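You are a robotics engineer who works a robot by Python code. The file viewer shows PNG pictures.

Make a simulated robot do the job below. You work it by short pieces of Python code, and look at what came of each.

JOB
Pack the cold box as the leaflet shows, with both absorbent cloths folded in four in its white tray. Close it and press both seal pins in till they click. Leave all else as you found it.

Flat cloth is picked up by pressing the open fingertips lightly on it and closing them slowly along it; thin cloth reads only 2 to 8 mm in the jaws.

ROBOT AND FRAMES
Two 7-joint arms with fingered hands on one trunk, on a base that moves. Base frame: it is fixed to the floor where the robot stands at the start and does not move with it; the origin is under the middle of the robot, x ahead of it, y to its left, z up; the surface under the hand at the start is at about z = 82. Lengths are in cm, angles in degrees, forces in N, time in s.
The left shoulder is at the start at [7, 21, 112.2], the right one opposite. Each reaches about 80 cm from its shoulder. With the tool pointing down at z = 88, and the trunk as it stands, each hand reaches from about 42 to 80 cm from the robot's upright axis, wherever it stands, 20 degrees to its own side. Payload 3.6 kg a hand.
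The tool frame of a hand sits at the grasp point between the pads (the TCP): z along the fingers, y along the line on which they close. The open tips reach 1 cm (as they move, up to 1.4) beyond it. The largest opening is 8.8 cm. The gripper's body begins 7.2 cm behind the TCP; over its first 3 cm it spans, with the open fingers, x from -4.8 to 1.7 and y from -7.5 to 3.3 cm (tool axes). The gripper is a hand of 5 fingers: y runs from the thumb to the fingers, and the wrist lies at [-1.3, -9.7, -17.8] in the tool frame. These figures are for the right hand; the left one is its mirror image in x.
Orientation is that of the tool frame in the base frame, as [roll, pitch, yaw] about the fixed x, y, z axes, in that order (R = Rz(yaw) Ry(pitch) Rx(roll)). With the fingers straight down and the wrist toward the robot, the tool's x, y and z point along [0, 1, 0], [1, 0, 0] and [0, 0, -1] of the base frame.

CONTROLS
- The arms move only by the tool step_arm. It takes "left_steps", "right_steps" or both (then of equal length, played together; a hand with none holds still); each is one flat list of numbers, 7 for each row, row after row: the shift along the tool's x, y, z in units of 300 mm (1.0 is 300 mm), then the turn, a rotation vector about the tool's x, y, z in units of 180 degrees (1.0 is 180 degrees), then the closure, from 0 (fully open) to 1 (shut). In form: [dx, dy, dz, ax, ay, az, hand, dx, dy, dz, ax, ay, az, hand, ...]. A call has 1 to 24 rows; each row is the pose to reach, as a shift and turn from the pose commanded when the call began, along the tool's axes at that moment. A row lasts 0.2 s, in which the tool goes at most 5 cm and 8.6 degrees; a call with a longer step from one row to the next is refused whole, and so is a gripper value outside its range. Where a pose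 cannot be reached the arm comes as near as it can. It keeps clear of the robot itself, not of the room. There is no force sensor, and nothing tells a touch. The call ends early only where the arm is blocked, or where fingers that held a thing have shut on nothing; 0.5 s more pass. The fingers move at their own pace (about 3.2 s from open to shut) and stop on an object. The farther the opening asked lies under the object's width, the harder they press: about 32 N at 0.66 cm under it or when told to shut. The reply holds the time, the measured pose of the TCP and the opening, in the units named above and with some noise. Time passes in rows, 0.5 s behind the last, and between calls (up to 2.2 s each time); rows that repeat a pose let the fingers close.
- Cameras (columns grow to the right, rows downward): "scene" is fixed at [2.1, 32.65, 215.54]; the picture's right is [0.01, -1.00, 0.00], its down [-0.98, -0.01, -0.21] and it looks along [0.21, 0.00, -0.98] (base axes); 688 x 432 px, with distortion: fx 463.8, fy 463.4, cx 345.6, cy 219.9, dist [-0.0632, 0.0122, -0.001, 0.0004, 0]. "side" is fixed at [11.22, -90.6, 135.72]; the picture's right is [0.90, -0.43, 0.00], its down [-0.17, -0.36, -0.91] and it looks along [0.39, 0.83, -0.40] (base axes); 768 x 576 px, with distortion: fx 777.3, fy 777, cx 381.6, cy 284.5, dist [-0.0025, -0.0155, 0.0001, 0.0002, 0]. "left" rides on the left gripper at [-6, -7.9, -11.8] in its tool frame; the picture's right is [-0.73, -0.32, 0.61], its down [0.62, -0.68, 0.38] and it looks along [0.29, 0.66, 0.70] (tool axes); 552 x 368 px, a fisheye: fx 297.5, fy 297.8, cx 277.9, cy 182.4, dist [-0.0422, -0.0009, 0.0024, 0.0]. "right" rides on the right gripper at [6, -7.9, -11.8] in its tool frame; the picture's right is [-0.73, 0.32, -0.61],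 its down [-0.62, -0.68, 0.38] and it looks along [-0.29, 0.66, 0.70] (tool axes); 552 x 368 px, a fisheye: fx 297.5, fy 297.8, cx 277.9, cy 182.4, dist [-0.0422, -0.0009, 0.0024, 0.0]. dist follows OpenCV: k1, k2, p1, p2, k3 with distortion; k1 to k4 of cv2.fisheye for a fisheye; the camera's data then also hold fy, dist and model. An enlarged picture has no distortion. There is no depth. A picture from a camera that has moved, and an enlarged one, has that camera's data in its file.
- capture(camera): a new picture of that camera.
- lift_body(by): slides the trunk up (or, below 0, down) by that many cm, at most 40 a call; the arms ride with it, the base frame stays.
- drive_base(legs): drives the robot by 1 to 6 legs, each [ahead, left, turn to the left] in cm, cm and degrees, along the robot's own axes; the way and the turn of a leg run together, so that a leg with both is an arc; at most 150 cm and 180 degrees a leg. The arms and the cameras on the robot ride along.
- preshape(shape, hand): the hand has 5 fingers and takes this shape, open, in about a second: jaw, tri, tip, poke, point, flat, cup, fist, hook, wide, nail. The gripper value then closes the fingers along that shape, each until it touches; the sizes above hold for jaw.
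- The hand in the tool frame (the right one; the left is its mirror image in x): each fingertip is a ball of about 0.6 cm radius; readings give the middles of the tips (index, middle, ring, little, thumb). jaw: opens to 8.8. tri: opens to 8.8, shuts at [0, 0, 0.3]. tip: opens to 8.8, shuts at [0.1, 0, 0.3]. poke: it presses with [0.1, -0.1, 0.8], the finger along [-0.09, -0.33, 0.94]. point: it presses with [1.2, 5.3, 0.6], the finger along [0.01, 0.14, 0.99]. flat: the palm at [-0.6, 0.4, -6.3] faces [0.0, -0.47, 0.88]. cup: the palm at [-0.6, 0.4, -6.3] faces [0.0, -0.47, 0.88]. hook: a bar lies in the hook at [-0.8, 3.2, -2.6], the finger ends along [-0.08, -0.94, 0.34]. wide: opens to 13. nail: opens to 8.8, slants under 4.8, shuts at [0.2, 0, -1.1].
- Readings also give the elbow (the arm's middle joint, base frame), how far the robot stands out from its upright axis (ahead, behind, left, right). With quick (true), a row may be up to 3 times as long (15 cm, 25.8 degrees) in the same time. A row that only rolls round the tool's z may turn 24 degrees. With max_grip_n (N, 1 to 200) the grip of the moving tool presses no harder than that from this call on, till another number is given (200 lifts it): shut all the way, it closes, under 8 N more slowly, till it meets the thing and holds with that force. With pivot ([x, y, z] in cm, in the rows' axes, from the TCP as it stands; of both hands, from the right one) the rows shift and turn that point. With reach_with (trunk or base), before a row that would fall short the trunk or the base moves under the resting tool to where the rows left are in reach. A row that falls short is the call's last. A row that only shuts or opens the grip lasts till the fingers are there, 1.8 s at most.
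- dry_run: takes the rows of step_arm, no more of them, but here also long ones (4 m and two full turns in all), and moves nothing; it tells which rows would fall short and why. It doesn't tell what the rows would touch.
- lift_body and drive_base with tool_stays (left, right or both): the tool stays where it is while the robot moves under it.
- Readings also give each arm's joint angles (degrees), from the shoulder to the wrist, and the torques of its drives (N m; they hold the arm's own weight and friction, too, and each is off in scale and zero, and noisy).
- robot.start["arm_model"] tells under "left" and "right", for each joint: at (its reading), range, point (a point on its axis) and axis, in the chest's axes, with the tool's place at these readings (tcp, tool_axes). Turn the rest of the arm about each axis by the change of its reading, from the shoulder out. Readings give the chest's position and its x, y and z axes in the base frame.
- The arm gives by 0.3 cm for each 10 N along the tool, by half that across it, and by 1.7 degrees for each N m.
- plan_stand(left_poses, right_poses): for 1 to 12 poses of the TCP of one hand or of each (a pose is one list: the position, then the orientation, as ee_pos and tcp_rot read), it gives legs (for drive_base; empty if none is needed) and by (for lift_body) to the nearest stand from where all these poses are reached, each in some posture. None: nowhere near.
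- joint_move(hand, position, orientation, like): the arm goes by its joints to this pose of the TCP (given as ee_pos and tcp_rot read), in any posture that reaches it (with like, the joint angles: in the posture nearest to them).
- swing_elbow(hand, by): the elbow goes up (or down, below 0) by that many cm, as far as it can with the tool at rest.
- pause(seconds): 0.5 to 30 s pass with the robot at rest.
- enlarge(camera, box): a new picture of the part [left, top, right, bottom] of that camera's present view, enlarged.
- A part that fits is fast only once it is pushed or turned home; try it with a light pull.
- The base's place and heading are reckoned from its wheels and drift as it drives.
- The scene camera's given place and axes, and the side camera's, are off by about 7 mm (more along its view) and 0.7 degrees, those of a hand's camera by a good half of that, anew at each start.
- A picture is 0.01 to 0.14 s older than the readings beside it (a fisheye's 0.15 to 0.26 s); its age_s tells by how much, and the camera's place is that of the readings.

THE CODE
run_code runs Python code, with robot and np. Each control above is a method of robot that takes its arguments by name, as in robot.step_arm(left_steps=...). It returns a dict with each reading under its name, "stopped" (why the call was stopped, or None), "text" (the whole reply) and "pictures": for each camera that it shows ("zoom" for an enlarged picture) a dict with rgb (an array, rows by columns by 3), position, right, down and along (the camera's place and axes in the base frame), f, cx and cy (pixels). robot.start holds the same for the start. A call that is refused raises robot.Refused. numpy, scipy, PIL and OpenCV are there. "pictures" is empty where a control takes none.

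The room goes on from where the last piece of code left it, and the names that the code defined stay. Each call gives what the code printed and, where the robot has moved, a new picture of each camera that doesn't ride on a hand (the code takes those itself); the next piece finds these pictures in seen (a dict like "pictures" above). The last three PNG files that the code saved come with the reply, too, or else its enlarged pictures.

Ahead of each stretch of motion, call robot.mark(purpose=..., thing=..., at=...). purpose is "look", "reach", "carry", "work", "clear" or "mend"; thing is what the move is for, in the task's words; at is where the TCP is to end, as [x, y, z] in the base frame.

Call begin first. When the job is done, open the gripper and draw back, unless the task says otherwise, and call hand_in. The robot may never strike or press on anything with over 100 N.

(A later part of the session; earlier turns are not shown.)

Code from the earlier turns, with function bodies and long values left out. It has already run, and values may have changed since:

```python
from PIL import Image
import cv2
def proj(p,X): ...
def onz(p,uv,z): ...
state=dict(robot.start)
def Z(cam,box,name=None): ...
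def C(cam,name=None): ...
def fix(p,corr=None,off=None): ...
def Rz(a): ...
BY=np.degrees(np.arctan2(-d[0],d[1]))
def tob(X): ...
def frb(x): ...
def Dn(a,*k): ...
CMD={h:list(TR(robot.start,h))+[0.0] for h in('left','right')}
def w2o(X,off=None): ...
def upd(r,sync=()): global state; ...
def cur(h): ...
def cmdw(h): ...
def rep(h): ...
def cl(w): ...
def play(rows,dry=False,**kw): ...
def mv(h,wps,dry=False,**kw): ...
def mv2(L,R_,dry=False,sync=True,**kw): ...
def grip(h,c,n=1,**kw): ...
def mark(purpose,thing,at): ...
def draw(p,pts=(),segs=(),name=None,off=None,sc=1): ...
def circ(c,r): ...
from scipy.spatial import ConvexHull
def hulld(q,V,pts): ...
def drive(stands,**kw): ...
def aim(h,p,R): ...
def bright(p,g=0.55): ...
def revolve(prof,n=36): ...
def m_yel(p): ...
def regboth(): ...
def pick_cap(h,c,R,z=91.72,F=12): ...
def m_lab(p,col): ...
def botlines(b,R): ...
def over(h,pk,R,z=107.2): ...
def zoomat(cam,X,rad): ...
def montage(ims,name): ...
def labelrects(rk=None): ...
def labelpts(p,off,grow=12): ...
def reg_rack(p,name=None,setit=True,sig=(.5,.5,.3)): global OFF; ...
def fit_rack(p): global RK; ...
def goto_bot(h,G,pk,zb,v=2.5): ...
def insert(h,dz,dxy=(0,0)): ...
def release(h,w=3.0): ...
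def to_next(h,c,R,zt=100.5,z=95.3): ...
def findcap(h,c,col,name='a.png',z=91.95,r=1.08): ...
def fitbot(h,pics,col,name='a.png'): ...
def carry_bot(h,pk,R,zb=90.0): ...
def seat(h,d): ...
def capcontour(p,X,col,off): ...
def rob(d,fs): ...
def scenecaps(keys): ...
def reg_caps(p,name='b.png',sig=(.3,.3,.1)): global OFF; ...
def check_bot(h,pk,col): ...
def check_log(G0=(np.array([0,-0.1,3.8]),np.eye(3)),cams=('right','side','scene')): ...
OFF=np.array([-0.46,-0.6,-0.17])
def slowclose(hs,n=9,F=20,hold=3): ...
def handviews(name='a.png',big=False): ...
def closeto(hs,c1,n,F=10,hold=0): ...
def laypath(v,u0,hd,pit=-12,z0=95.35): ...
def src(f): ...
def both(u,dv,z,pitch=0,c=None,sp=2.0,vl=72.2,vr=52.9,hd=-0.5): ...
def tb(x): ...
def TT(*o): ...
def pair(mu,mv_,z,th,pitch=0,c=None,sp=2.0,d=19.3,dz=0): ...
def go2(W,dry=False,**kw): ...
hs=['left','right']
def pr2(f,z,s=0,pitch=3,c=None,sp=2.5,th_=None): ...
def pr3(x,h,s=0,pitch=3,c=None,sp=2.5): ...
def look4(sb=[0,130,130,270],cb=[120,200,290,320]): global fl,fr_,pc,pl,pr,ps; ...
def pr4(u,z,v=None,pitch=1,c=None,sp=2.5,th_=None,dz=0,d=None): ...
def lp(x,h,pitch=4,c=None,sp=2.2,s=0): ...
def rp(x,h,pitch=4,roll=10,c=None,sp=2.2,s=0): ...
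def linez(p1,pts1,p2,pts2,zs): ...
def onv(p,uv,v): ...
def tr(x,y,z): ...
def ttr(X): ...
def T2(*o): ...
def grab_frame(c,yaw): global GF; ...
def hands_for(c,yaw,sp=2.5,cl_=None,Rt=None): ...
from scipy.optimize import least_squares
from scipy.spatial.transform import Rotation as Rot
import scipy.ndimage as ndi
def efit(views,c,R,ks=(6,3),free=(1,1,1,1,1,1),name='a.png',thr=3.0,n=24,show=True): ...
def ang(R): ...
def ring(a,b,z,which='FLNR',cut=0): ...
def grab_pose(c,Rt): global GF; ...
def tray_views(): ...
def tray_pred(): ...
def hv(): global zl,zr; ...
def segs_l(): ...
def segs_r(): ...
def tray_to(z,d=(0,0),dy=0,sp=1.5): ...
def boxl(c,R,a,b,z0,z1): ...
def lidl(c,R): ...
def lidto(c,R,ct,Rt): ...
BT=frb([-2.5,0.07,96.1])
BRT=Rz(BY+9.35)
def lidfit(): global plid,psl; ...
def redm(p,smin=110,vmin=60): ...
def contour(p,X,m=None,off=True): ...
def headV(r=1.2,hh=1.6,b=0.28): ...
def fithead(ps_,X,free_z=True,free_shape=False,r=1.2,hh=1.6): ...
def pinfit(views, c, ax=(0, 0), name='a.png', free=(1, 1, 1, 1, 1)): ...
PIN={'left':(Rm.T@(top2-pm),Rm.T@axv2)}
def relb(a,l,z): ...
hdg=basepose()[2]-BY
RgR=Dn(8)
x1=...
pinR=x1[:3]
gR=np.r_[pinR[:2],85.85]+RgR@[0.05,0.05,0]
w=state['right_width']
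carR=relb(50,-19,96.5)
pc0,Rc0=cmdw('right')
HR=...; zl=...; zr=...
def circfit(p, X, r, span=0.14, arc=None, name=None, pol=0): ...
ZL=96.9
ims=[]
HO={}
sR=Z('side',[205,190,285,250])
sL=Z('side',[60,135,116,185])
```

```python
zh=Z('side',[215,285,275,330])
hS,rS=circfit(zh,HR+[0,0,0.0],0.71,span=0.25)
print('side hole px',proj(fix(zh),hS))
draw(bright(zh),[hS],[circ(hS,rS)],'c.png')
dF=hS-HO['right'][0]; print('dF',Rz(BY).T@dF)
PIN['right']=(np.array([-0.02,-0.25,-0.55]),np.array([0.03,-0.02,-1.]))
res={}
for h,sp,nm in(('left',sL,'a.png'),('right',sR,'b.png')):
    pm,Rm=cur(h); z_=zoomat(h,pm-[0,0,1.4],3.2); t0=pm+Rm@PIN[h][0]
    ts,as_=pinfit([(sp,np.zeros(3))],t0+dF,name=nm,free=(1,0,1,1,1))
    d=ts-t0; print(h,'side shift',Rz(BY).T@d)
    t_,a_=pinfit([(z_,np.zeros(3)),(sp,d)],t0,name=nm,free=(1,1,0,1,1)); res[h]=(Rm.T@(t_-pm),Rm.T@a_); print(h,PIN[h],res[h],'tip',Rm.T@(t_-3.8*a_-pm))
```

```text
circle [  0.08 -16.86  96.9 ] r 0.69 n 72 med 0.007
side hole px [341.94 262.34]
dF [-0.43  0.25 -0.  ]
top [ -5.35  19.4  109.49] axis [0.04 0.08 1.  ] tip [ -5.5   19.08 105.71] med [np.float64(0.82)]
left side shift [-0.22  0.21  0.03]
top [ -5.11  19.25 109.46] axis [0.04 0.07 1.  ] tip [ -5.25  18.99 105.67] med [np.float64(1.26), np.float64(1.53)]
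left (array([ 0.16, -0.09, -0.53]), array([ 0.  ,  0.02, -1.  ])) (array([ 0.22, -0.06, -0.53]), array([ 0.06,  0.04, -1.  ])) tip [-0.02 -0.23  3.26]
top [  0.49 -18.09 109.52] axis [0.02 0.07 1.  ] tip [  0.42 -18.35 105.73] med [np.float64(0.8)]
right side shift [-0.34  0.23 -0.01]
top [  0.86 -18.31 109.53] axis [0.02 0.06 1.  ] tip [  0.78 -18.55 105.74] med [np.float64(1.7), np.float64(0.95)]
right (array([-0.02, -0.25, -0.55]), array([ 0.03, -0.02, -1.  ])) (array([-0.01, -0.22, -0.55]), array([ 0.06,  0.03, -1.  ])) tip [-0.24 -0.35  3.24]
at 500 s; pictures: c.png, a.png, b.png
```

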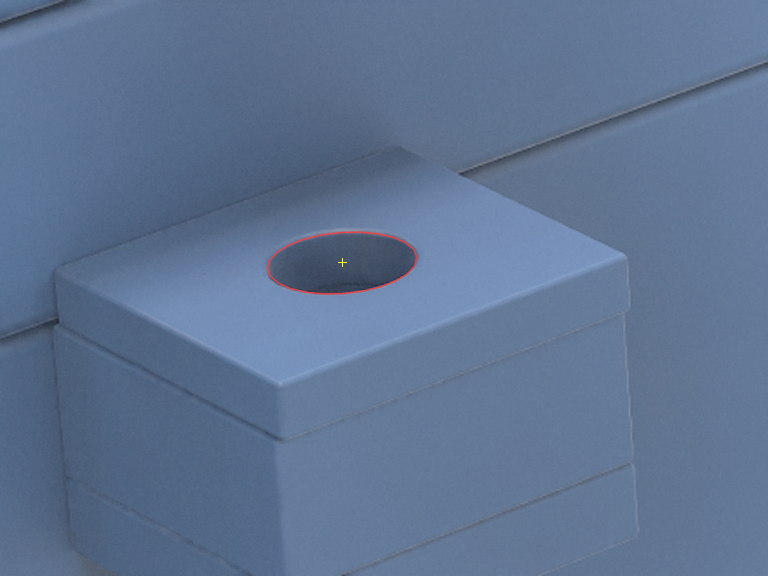

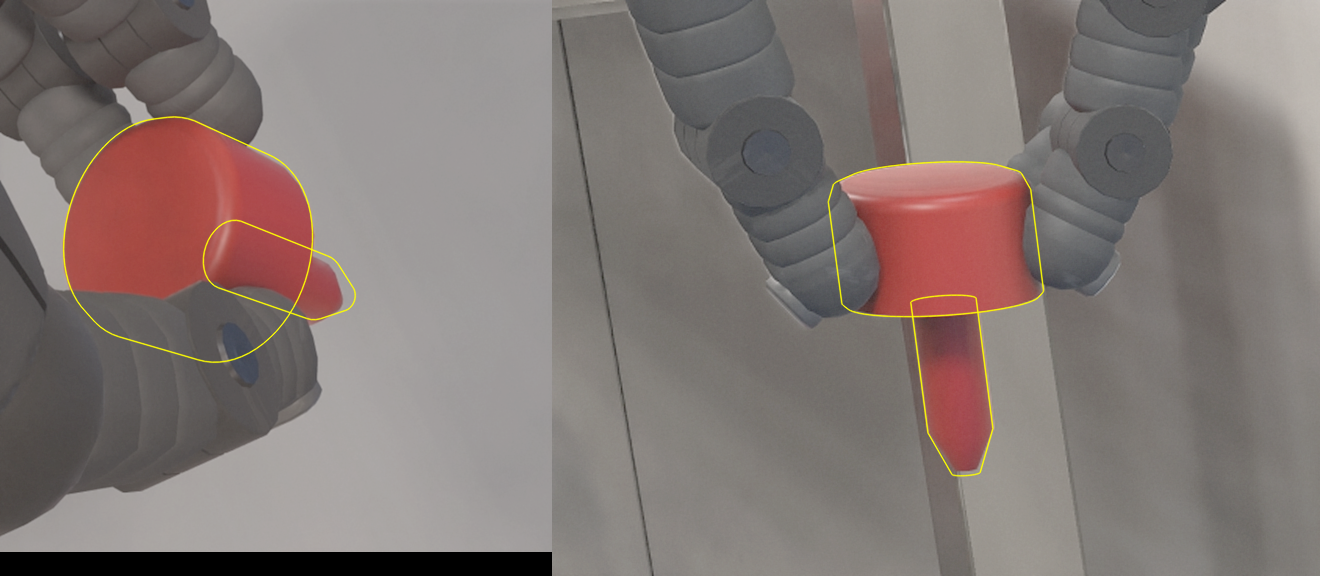

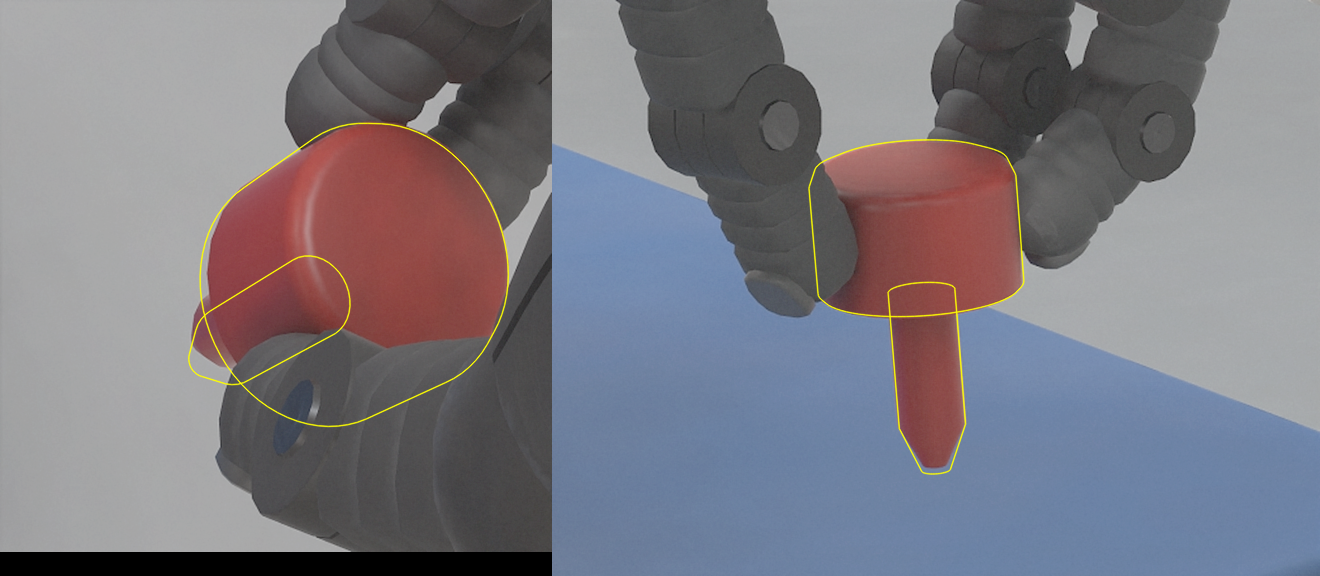

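```python
def pinfit2(h,pics,name,L=3.7,freeL=False):
    pm,Rm=cur(h); t0=pm+Rm@PIN[h][0]; a0=Rm@PIN[h][1]; obs=[]
    def mdl(t,a,L,hh):
        R=Rot.from_rotvec([-a[1],a[0],0]).as_matrix()
        return headV(1.19,hh)@R.T+t, revolve([(-1.6,0.385),(-L+0.52,0.385),(-L,0.17)],36)@R.T+t, R[:,2]
    for p,d in pics:
        m=ndi.binary_opening(redm(p,85,35),iterations=1); q=fix(p,off=OFF)
        cs=np.concatenate([k_[::2,0,:] for k_ in cv2.findContours(m.astype(np.uint8),cv2.RETR_EXTERNAL,cv2.CHAIN_APPROX_NONE)[0] if len(k_)>30]).astype(float)
        sc=q['f']/np.linalg.norm(q['position']-t0); A,B,_=mdl(t0,a0,L,1.58)
        # drop outline points that border on a (dark grey) finger lying in front
        eA,eB=hulld(q,A+d,cs),hulld(q,B+d,cs); e=np.minimum(eA,eB); keep=np.abs(e)<0.3*sc
        obs.append((p,q,cs[keep],np.array(d,float),sc,np.where(eA[keep]>0.08*sc,2.5,1.0)))
    def unpack(y):
        ds=[]; j=6
        for p,q,cs,d,sc,w in obs:
            if p['cam']==h: ds.append(d)
            else: ds.append(d+y[j]*q['right']+y[j+1]*q['down']); j+=2
        return np.r_[y[:2],t0[2]],y[2:4],y[4],y[5],ds
    def f(y):
        t,a,L_,hh,ds=unpack(y); A,B,_=mdl(t,a,L_,hh)
        return np.r_[np.concatenate([w*np.minimum(hulld(q,A+d,cs),hulld(q,B+d,cs))/sc*60 for (p,q,cs,_,sc,w),d in zip(obs,ds)]),(L_-L)*(0.1 if freeL else 300),(hh-1.58)*(0.1 if freeL else 300)]
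    y=np.r_[t0[:2],a0[:2],L,1.58,np.zeros(2*sum(p['cam']!=h for p,_ in pics))]
    for fs in (6,3,1.5): y=least_squares(f,y,loss='cauchy',f_scale=fs,x_scale=0.1).x
    t,a,L_,hh,ds=unpack(y); A,B,ax=mdl(t,a,L_,hh); ims=[]
    for (p,q,cs,_,sc,w),d in zip(obs,ds):
        im=np.ascontiguousarray(bright(p)['rgb']).copy()
        for V in (A,B):
            u=proj(q,V+d); cv2.polylines(im,[np.round(u[ConvexHull(u).vertices]*16).astype(np.int32)],True,(255,255,0),1,cv2.LINE_AA,4)
        ims.append(im)
    montage(ims,name); out=(Rm.T@(t-pm),Rm.T@ax)
    print(h,out,'tip',Rm.T@(t-L_*ax-pm),'L,hh',round(L_,2),round(hh,2),'shifts',[np.round(Rz(BY).T@d,2) for d in ds]); return out
PIN['left']=(np.array([0.16,-0.09,-0.53]),np.array([0,0.02,-1.]))
zL_=zoomat('left',cur('left')[0]-[0,0,1.4],3.2); zR_=zoomat('right',cur('right')[0]-[0,0,1.4],3.2)
oL=pinfit2('left',[(zL_,np.zeros(3)),(sL,Rz(BY)@[-0.22,0.21,0.03])],'a.png',freeL=True)
oR=pinfit2('right',[(zR_,np.zeros(3)),(sR,Rz(BY)@[-0.34,0.23,0])],'b.png',freeL=True)
```

```text
left (array([ 0.16, -0.07, -0.53]), array([ 0.01,  0.03, -1.  ])) tip [ 0.12 -0.18  3.2 ] L,hh 3.74 1.54 shifts [array([0., 0., 0.]), array([-0.21,  0.19,  0.01])]
right (array([-0.06, -0.21, -0.55]), array([ 0.01, -0.  , -1.  ])) tip [-0.11 -0.2   3.16] L,hh 3.71 1.53 shifts [array([0., 0., 0.]), array([-0.38,  0.24, -0.05])]
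at 500 s; pictures: a.png, b.png
```

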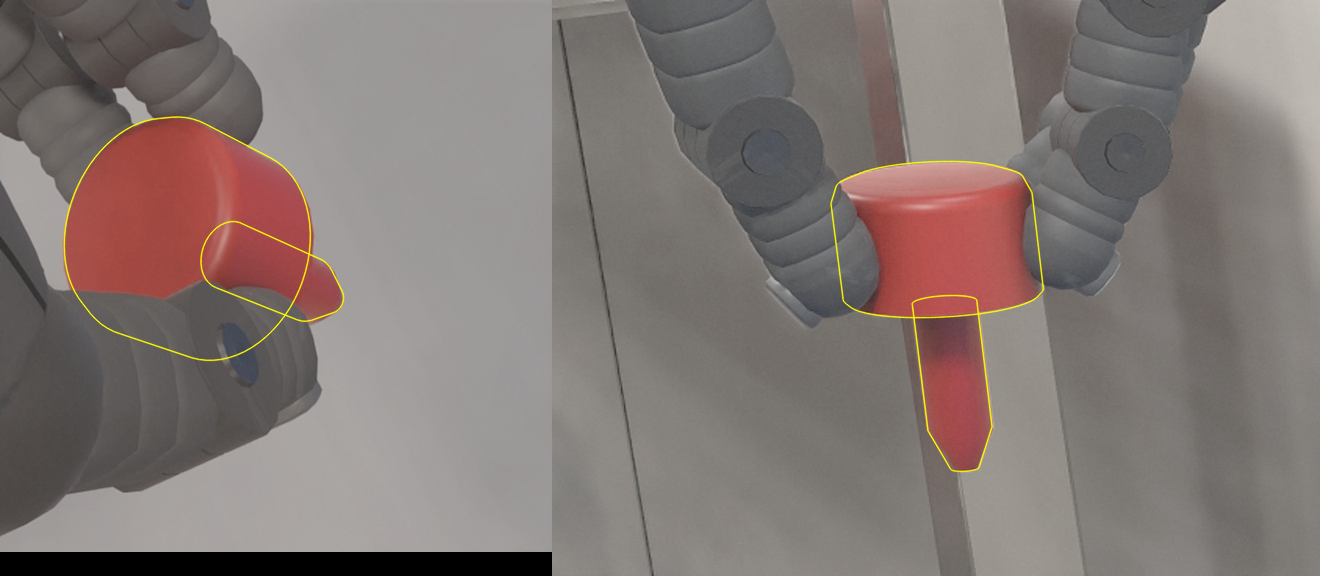

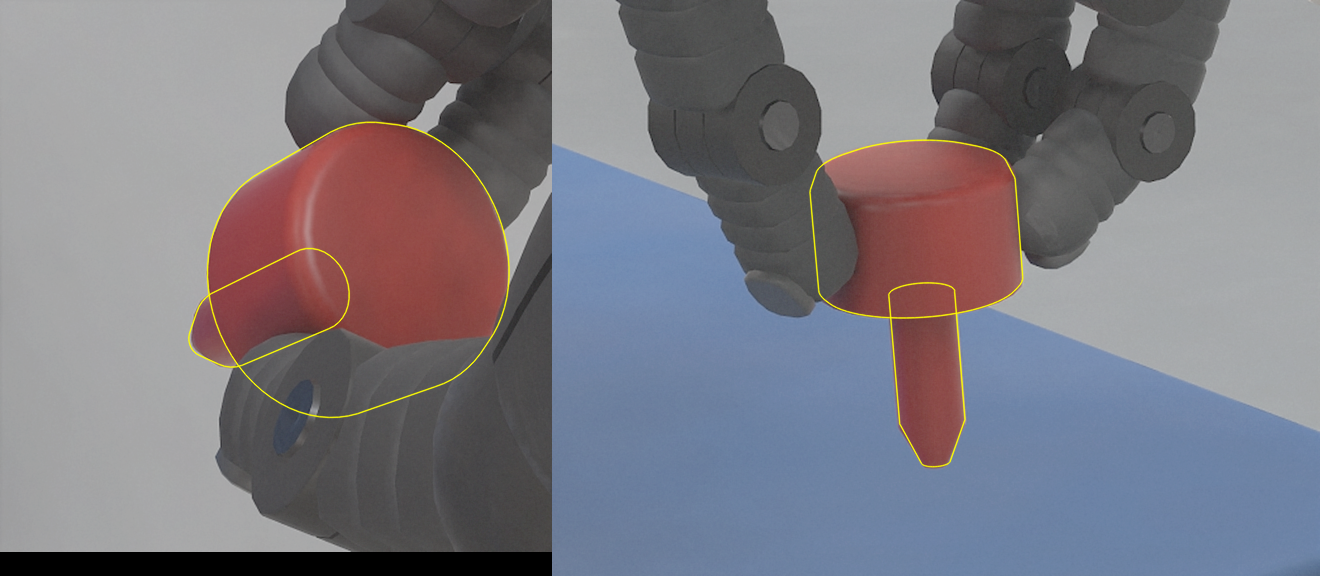

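```python
PIN={'left':oL,'right':oR}
TIP={h:PIN[h][0]-3.72*PIN[h][1] for h in hs}
RP={'left':Dn(9.6+4,-1.2,-2),'right':Dn(9.6-4,0,2)}
for h in hs: print(h,'pin axis',BRT.T@RP[h]@PIN[h][1])
def tipto(h,X,z): return aim(h,np.r_[X[:2],z]-RP[h]@TIP[h],RP[h])
W_={}
for h in hs:
    p1,R1_=tipto(h,HO[h][1],102.6); p2,_=tipto(h,HO[h][1],99.4)
    W_[h]=[(p1,R1_,None,1.4),(p2,R1_,None,1.3)]
mark('carry','seal pins',np.r_[HO['left'][1][:2],98])
mv2(W_['left'],W_['right'])
def pinview():
    global zl,zr,sR
    ims=[]; out={}
    for h in hs:
        pm,Rm=cur(h); a,b=HO[h]; z_=zoomat(h,(a+pm+Rm@TIP[h])/2,2.8); out[h]=z_
        print(h,'tip rel box hole',BRT.T@(pm+Rm@TIP[h]-b),'w',state[h+'_width'])
        ims.append(draw(bright(z_),[pm+Rm@TIP[h]],[circ(a,0.715),circ(b,0.48)],off=OFF))
    montage(ims,'a.png'); zl,zr=out['left'],out['right']
    sR=Z('side',[195,250,295,335]); Image.fromarray(bright(sR)['rgb']).save('b.png')
pinview()
```

```text
left pin axis [0.05 0.05 1.  ]
right pin axis [-0.   -0.02  1.  ]
left box [ -4.94  16.32 102.58] err [-0.02  0.07 -0.01] [ 0.09  0.04 -0.32] w 1.62 q [  92.   48. -116.  119.   39.  -63.   95.] elb [-29.  39. 132.] t 501.9 chestz 132.91
right box [  0.71 -17.03 102.57] err [ 0.02 -0.01 -0.  ] [ 0.03 -0.1   0.02] w 1.55 q [  87.   52. -111.  120.   36.  -63.   90.] elb [-16. -46. 131.] t 501.9 chestz 132.91
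left tip rel box hole [0.   0.08 3.09] w 1.62
right tip rel box hole [ 0.02 -0.01  3.1 ] w 1.55
at 502 s; pictures: scene, side, a.png, b.png
```

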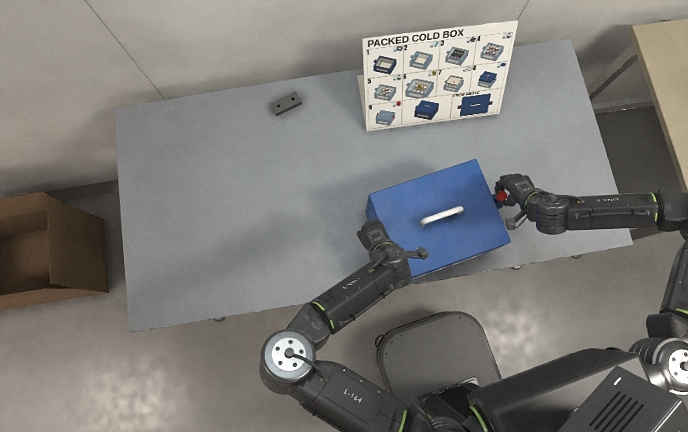

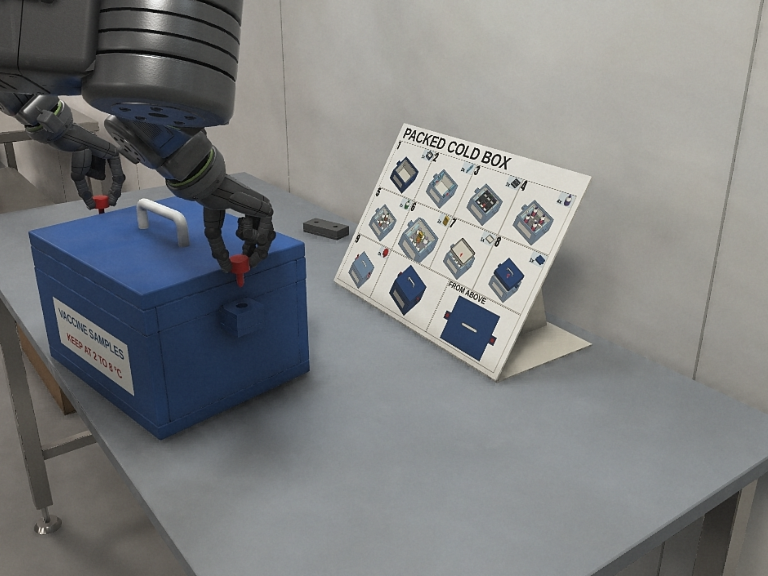

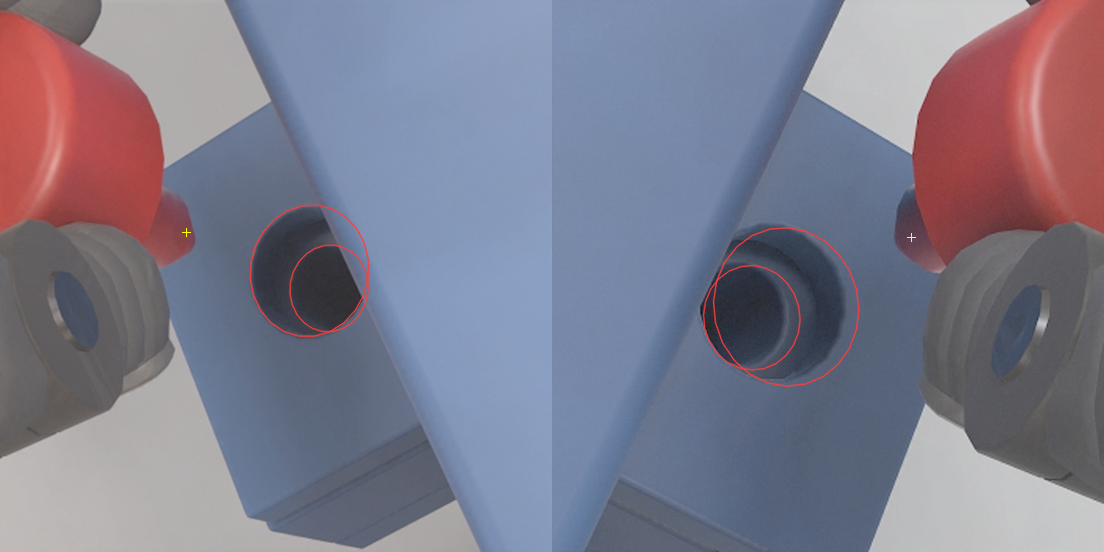

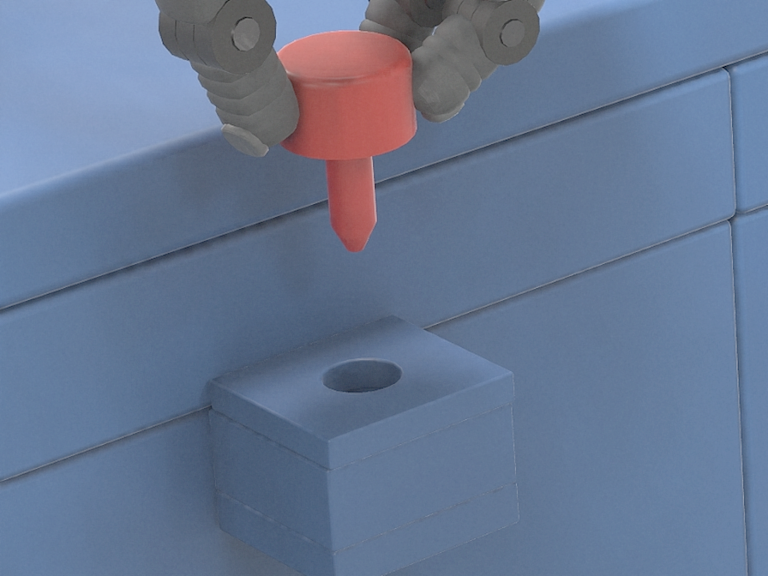

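```python
q=fix(zr,off=OFF)
a,ra=circfit(zr,onz(q,(773-552,302),ZL),0.71,span=0.1); d=a-HO['right'][0]; print(BRT.T@d)
a2,_=circfit(zl,HO['left'][0],0.715,span=0.1); d2=a2-HO['left'][0]; print(BRT.T@d2)
HO['right']=(HO['right'][0]+d,HO['right'][1]+d); HO['left']=(HO['left'][0]+d2,HO['left'][1]+d2)
RP['left']=Dn(9.6+4,0.8,-1.2)
W_={}
for h in hs:
    p1,R1_=tipto(h,HO[h][1],97.4); p2,_=tipto(h,HO[h][1],95.65)
    W_[h]=[(p1,R1_,None,0.9),(p2,R1_,None,0.5)]
mv2(W_['left'],W_['right'])
pinview()
for h in hs: print(np.array(state[h+'_fingertips'])[[0,1,4]].tolist())
```

```text
circle [  0.47 -16.98  96.9 ] r 0.706 n 60 med 0.005
[-0.03  0.13  0.  ]
circle [-5.13 16.13 96.9 ] r 0.705 n 65 med 0.007
[-0.02  0.01  0.  ]
left box [-4.99 16.15 98.89] err [0.04 0.05 0.04] [ 0.08 -0.18 -0.07] w 1.62 q [  85.   46. -117.  116.   30.  -63.  100.] elb [-28.  38. 130.] t 503.9 chestz 132.91
right box [  0.67 -16.83  98.94] err [0.03 0.06 0.12] [ 0.06 -0.19  0.15] w 1.55 q [  81.   50. -111.  116.   31.  -61.   93.] elb [-16. -45. 129.] t 503.9 chestz 132.91
left tip rel box hole [ 0.06 -0.04 -0.6 ] w 1.62
right tip rel box hole [ 0.04  0.06 -0.53] w 1.55
[[-0.82, 1.1, 0.43], [0.81, 1.26, 0.3], [-0.01, -1.64, 0.2]]
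[[0.68, 1.22, 0.26], [-0.78, 1.35, 0.27], [-0.01, -1.65, 0.32]]
at 504 s; pictures: scene, side, a.png, b.png
```

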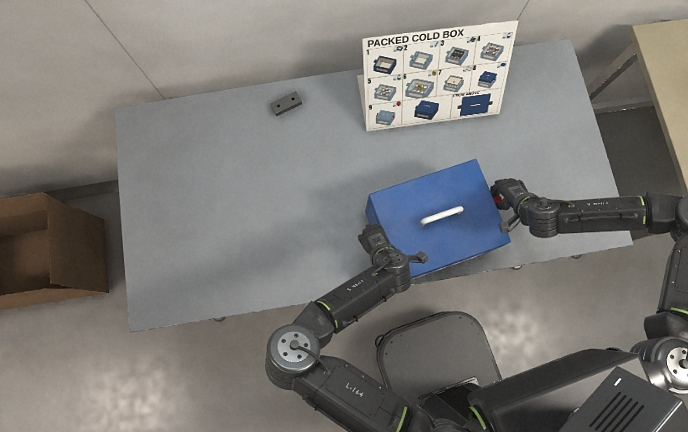

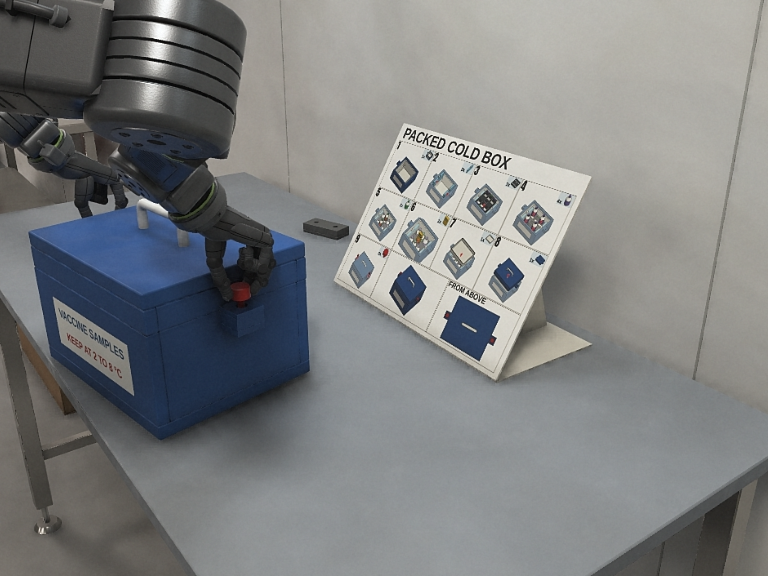

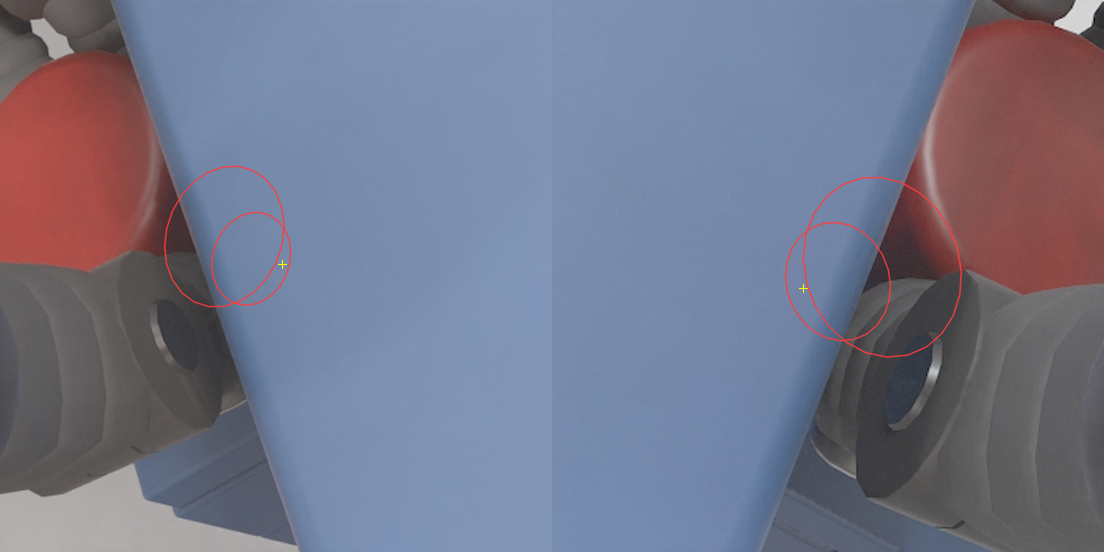

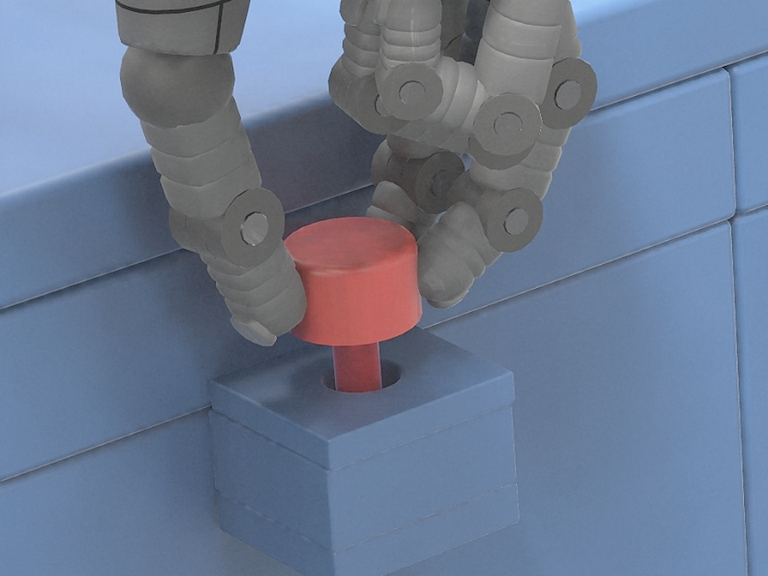

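```python
mark('work','seal pins',np.r_[HO['left'][1][:2],97.8])
W_={h:[(cmdw(h)[0]+[0,0,-1.35],None,None,0.35)] for h in hs}
mv2(W_['left'],W_['right'])
pinview()
for h in hs: print(np.array(state[h+'_fingertips'])[[0,1,4]].tolist(),state[h+'_joint torques'])
```

```text
left box [-5.05 16.18 98.06] err [-0.02  0.07  0.56] [ 0.12 -0.5  -0.06] w 1.66 q [  85.   45. -118.  115.   28.  -62.  101.] elb [-28.  38. 130.] t 505.4 chestz 132.95
right box [  0.6  -16.69  98.12] err [-0.06  0.19  0.65] [ 0.24 -0.45  0.24] w 1.73 q [  80.   50. -111.  115.   29.  -60.   94.] elb [-16. -45. 128.] t 505.4 chestz 132.95
left tip rel box hole [ 0.03 -0.01 -1.43] w 1.66
right tip rel box hole [ 0.01  0.22 -1.35] w 1.73
[[-0.67, 1.04, 0.4], [0.74, 1.37, 0.21], [0.17, -1.67, 0.23]] [4.31, -0.24, 0.82, 0.89, 0.86, 0.21, -0.15]
[[0.73, 1.18, 0.28], [-0.84, 1.19, 0.22], [-0.05, -1.67, 0.21]] [4.21, 1.85, 0.83, -0.24, 0.72, -0.4, -0.2]
at 505 s; pictures: scene, side, a.png, b.png
```

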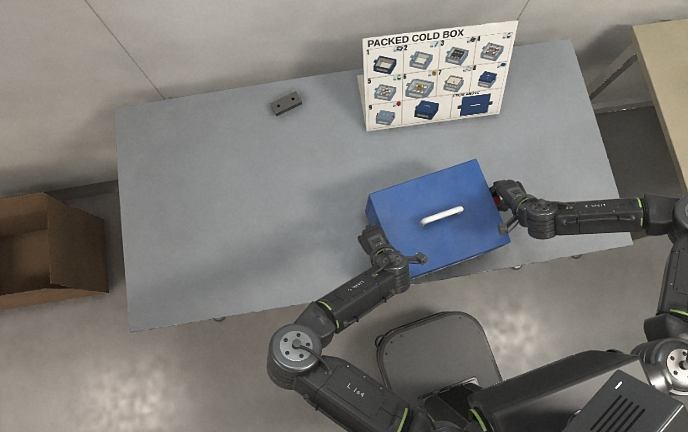

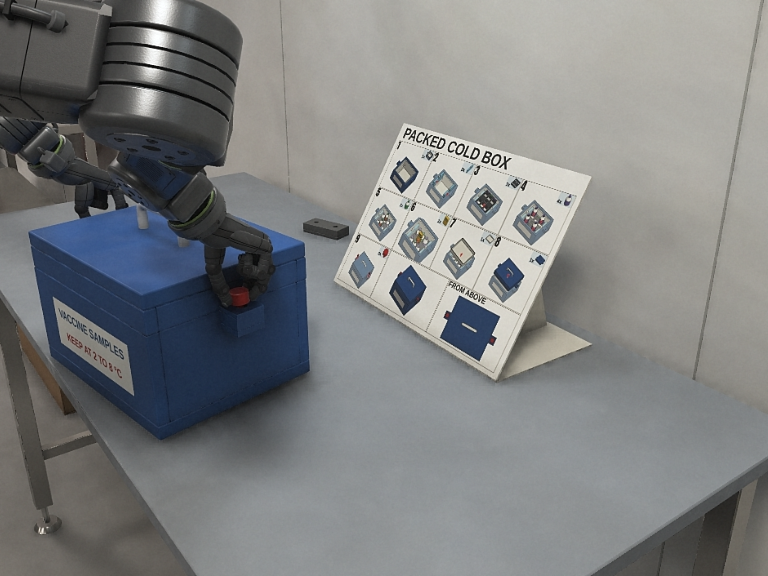

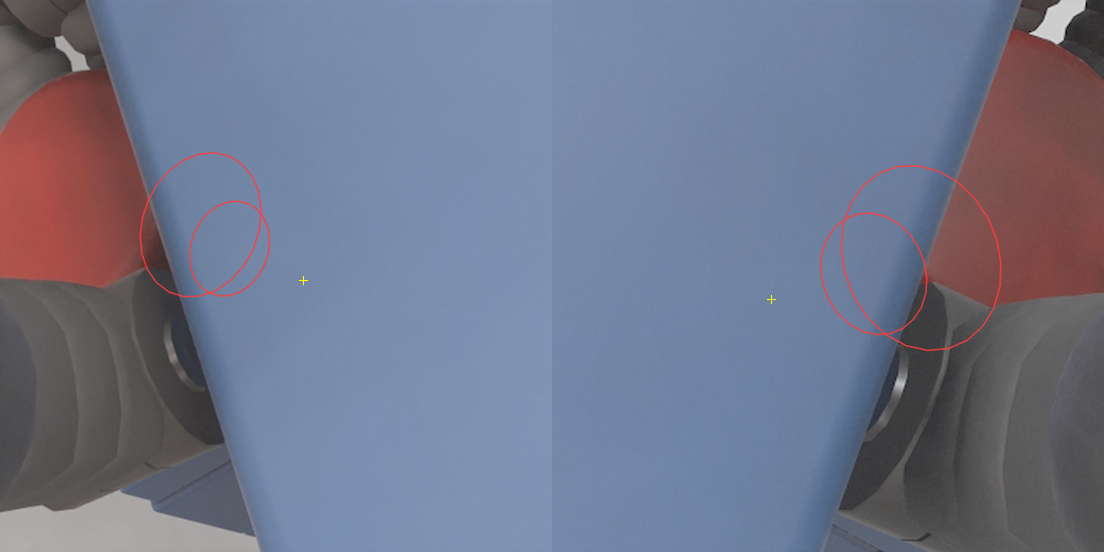

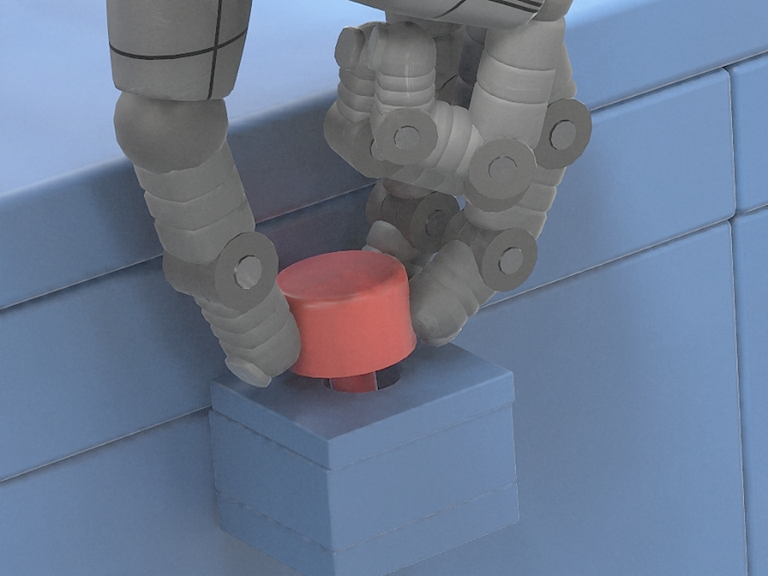

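```python
rows={}
for h in hs:
    pc0,Rc0=cmdw(h); R_=CMD[h][1]; c_=CMD[h][2]; z0=cur(h)[0][2]
    rows[h]=[(w2o(np.r_[pc0[:2],z0-0.05]),R_,c_),(w2o(np.r_[pc0[:2],z0-0.05]),R_,cl(3.7))]
play(rows)
for h in hs: print(np.array(state[h+'_fingertips'])[[0,1,4]].tolist())
W_={h:[(np.r_[cmdw(h)[0][:2],100.6],None,None,1.2)] for h in hs}
mv2(W_['left'],W_['right'])
sR=Z('side',[195,250,295,335]); Image.fromarray(bright(sR)['rgb']).save('b.png')
zl=zoomat('left',HO['left'][0]+[0,0,1.6],2.8); zr=zoomat('right',HO['right'][0]+[0,0,1.6],2.8)
montage([draw(bright(p),[],[circ(HO[h][1]+[0,0,0.6+1.55-0.28+dz],1.19) for dz in(0,0.45)],off=OFF) for h,p in(('left',zl),('right',zr))],'a.png')
```

```text
left box [-5.01 16.15 98.01] err [0.02 0.05 0.  ] [ 0.04 -0.09 -0.07] w 3.64 q [  85.   45. -118.  116.   29.  -63.  101.] elb [-28.  38. 130.] t 507.3 chestz 132.92
right box [  0.66 -16.86  98.06] err [ 0.03  0.03 -0.01] [ 0.06 -0.19  0.15] w 3.67 q [  80.   50. -111.  115.   30.  -61.   93.] elb [-16. -45. 128.] t 507.3 chestz 132.92
[[-0.73, 2.43, 0.37], [0.73, 2.43, 0.29], [0.13, -2.61, 0.28]]
[[0.74, 2.35, 0.41], [-0.76, 2.35, 0.3], [-0.02, -2.53, 0.23]]
left box [ -4.97  16.17 100.57] err [ 0.06  0.08 -0.03] [ 0.04 -0.09 -0.17] w 3.64 q [  88.   47. -117.  118.   32.  -64.   99.] elb [-28.  39. 131.] t 508.6 chestz 132.95
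right box [  0.67 -16.78 100.56] err [ 0.03  0.11 -0.04] [ 0.03 -0.1   0.15] w 3.67 q [  84.   51. -112.  118.   33.  -62.   92.] elb [-16. -45. 130.] t 508.6 chestz 132.95
at 509 s; pictures: scene, side, b.png, a.png
```

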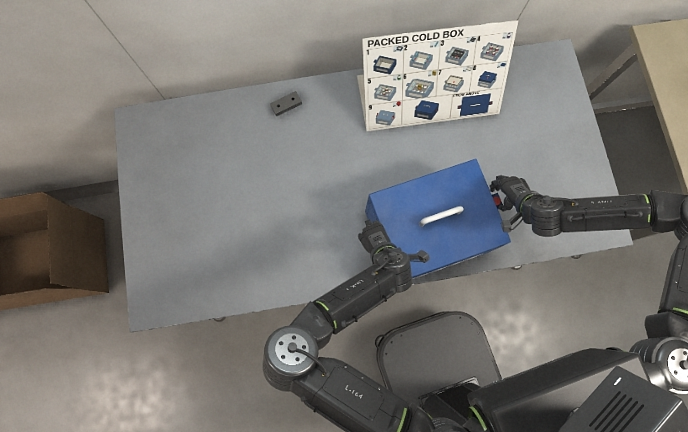

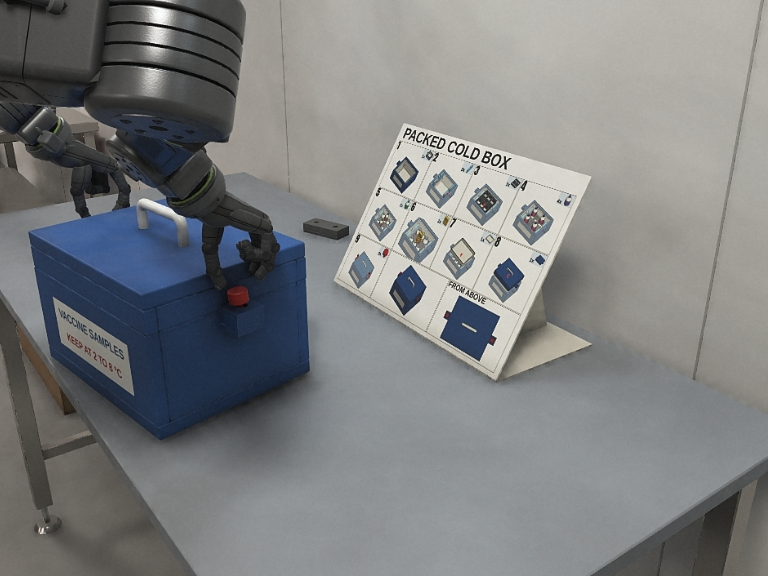

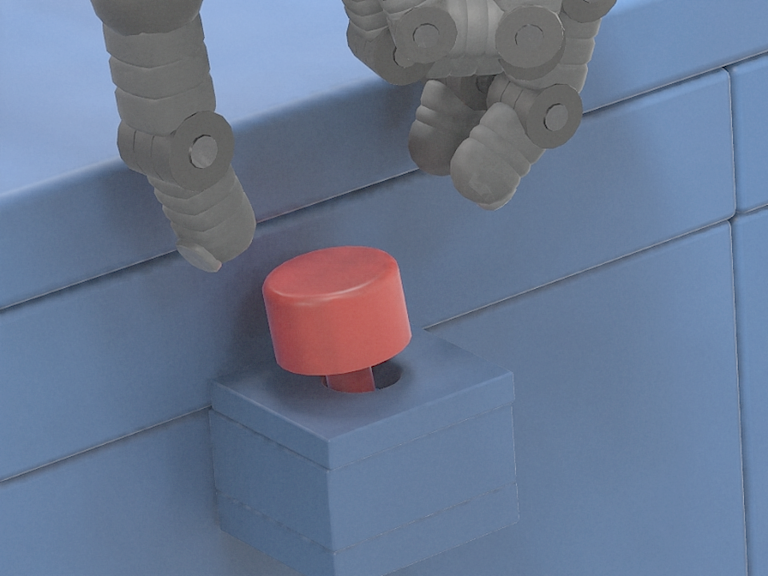

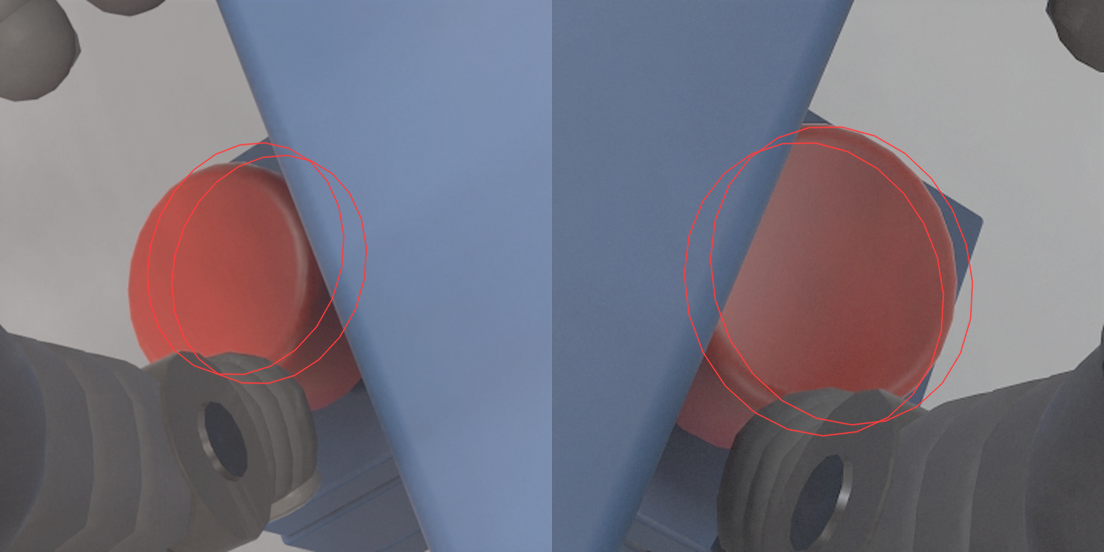

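```python
def standfit(h,pics,name,fixz=None):
    piv=np.r_[HO[h][1][:2],95.9]; obs=[]
    for p,d in pics:
        m=ndi.binary_opening(redm(p,85,30),iterations=2); q=fix(p,off=OFF)
        cs=np.concatenate([k_[::2,0,:] for k_ in cv2.findContours(m.astype(np.uint8),cv2.RETR_EXTERNAL,cv2.CHAIN_APPROX_NONE)[0] if len(k_)>30]).astype(float)
        obs.append((p,q,cs,np.array(d,float),q['f']/np.linalg.norm(q['position']-piv)))
    def mdl(y):
        R=Rot.from_rotvec([-y[1],y[0],0]).as_matrix(); t=piv+R[:,2]*y[2]
        return headV(1.19,1.54)@R.T+t,revolve([(-1.5,0.385),(-2.4,0.385)],36)@R.T+t,t,R[:,2]
    def f(y):
        A,B,t,a=mdl(y); return np.r_[np.concatenate([np.minimum(hulld(q,A+d,cs),hulld(q,B+d,cs))/sc*60 for p,q,cs,d,sc in obs]),(y[2]-(fixz or 3.0))*(200 if fixz else 1)]
    y=np.array([0,0,fixz or 3.0])
    for fs in (15,6,3,1.5): y=least_squares(f,y,loss='cauchy',f_scale=fs,x_scale=0.1).x
    A,B,t,a=mdl(y); ims=[]
    for p,q,cs,d,sc in obs:
        im=np.ascontiguousarray(bright(p)['rgb']).copy(); u=proj(q,A+d); cv2.polylines(im,[np.round(u[ConvexHull(u).vertices]*16).astype(np.int32)],True,(255,255,0),1,cv2.LINE_AA,4); ims.append(im)
    montage(ims,name); print(h,'top rel hole',BRT.T@(t-piv),'top z',round(t[2],2),'axis',BRT.T@a); return t,a
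dF=hS-HO['right'][0]
tR,aR=standfit('right',[(zr,np.zeros(3)),(sR,dF)],'a.png')
tL,aL=standfit('left',[(zl,np.zeros(3))],'b.png',fixz=tR[2]-95.9)
grip(hs,1.0,max_grip_n=20)
for h in hs: print(np.array(state[h+'_fingertips'])[[0,1,4]].tolist())
sR=Z('side',[195,250,295,335]); Image.fromarray(bright(sR)['rgb']).save('c.png')
```

```text
right top rel hole [-0.21  0.3   3.09] top z 98.99 axis [-0.07  0.1   0.99]
left top rel hole [1.14 1.43 1.95] top z 97.85 axis [0.43 0.54 0.73]
left box [ -4.97  16.17 100.56] err [ 0.06  0.08 -0.04] [ 0.04 -0.09 -0.07] w 0.0 q [  88.   47. -117.  118.   32.  -64.   99.] elb [-28.  39. 131.] t 510.6 chestz 132.95
right box [  0.65 -16.86 100.58] err [ 0.02  0.03 -0.02] [ 0.06 -0.19  0.15] w 0.0 q [  84.   51. -112.  118.   33.  -62.   92.] elb [-16. -45. 130.] t 510.6 chestz 132.95
[[-0.86, -0.16, 0.19], [0.88, -0.12, 0.28], [0.0, 0.02, 0.05]]
[[0.83, 0.12, 0.28], [-0.71, 0.1, 0.23], [0.0, -0.43, 0.17]]
at 511 s; pictures: scene, side, a.png, b.png, c.png
```

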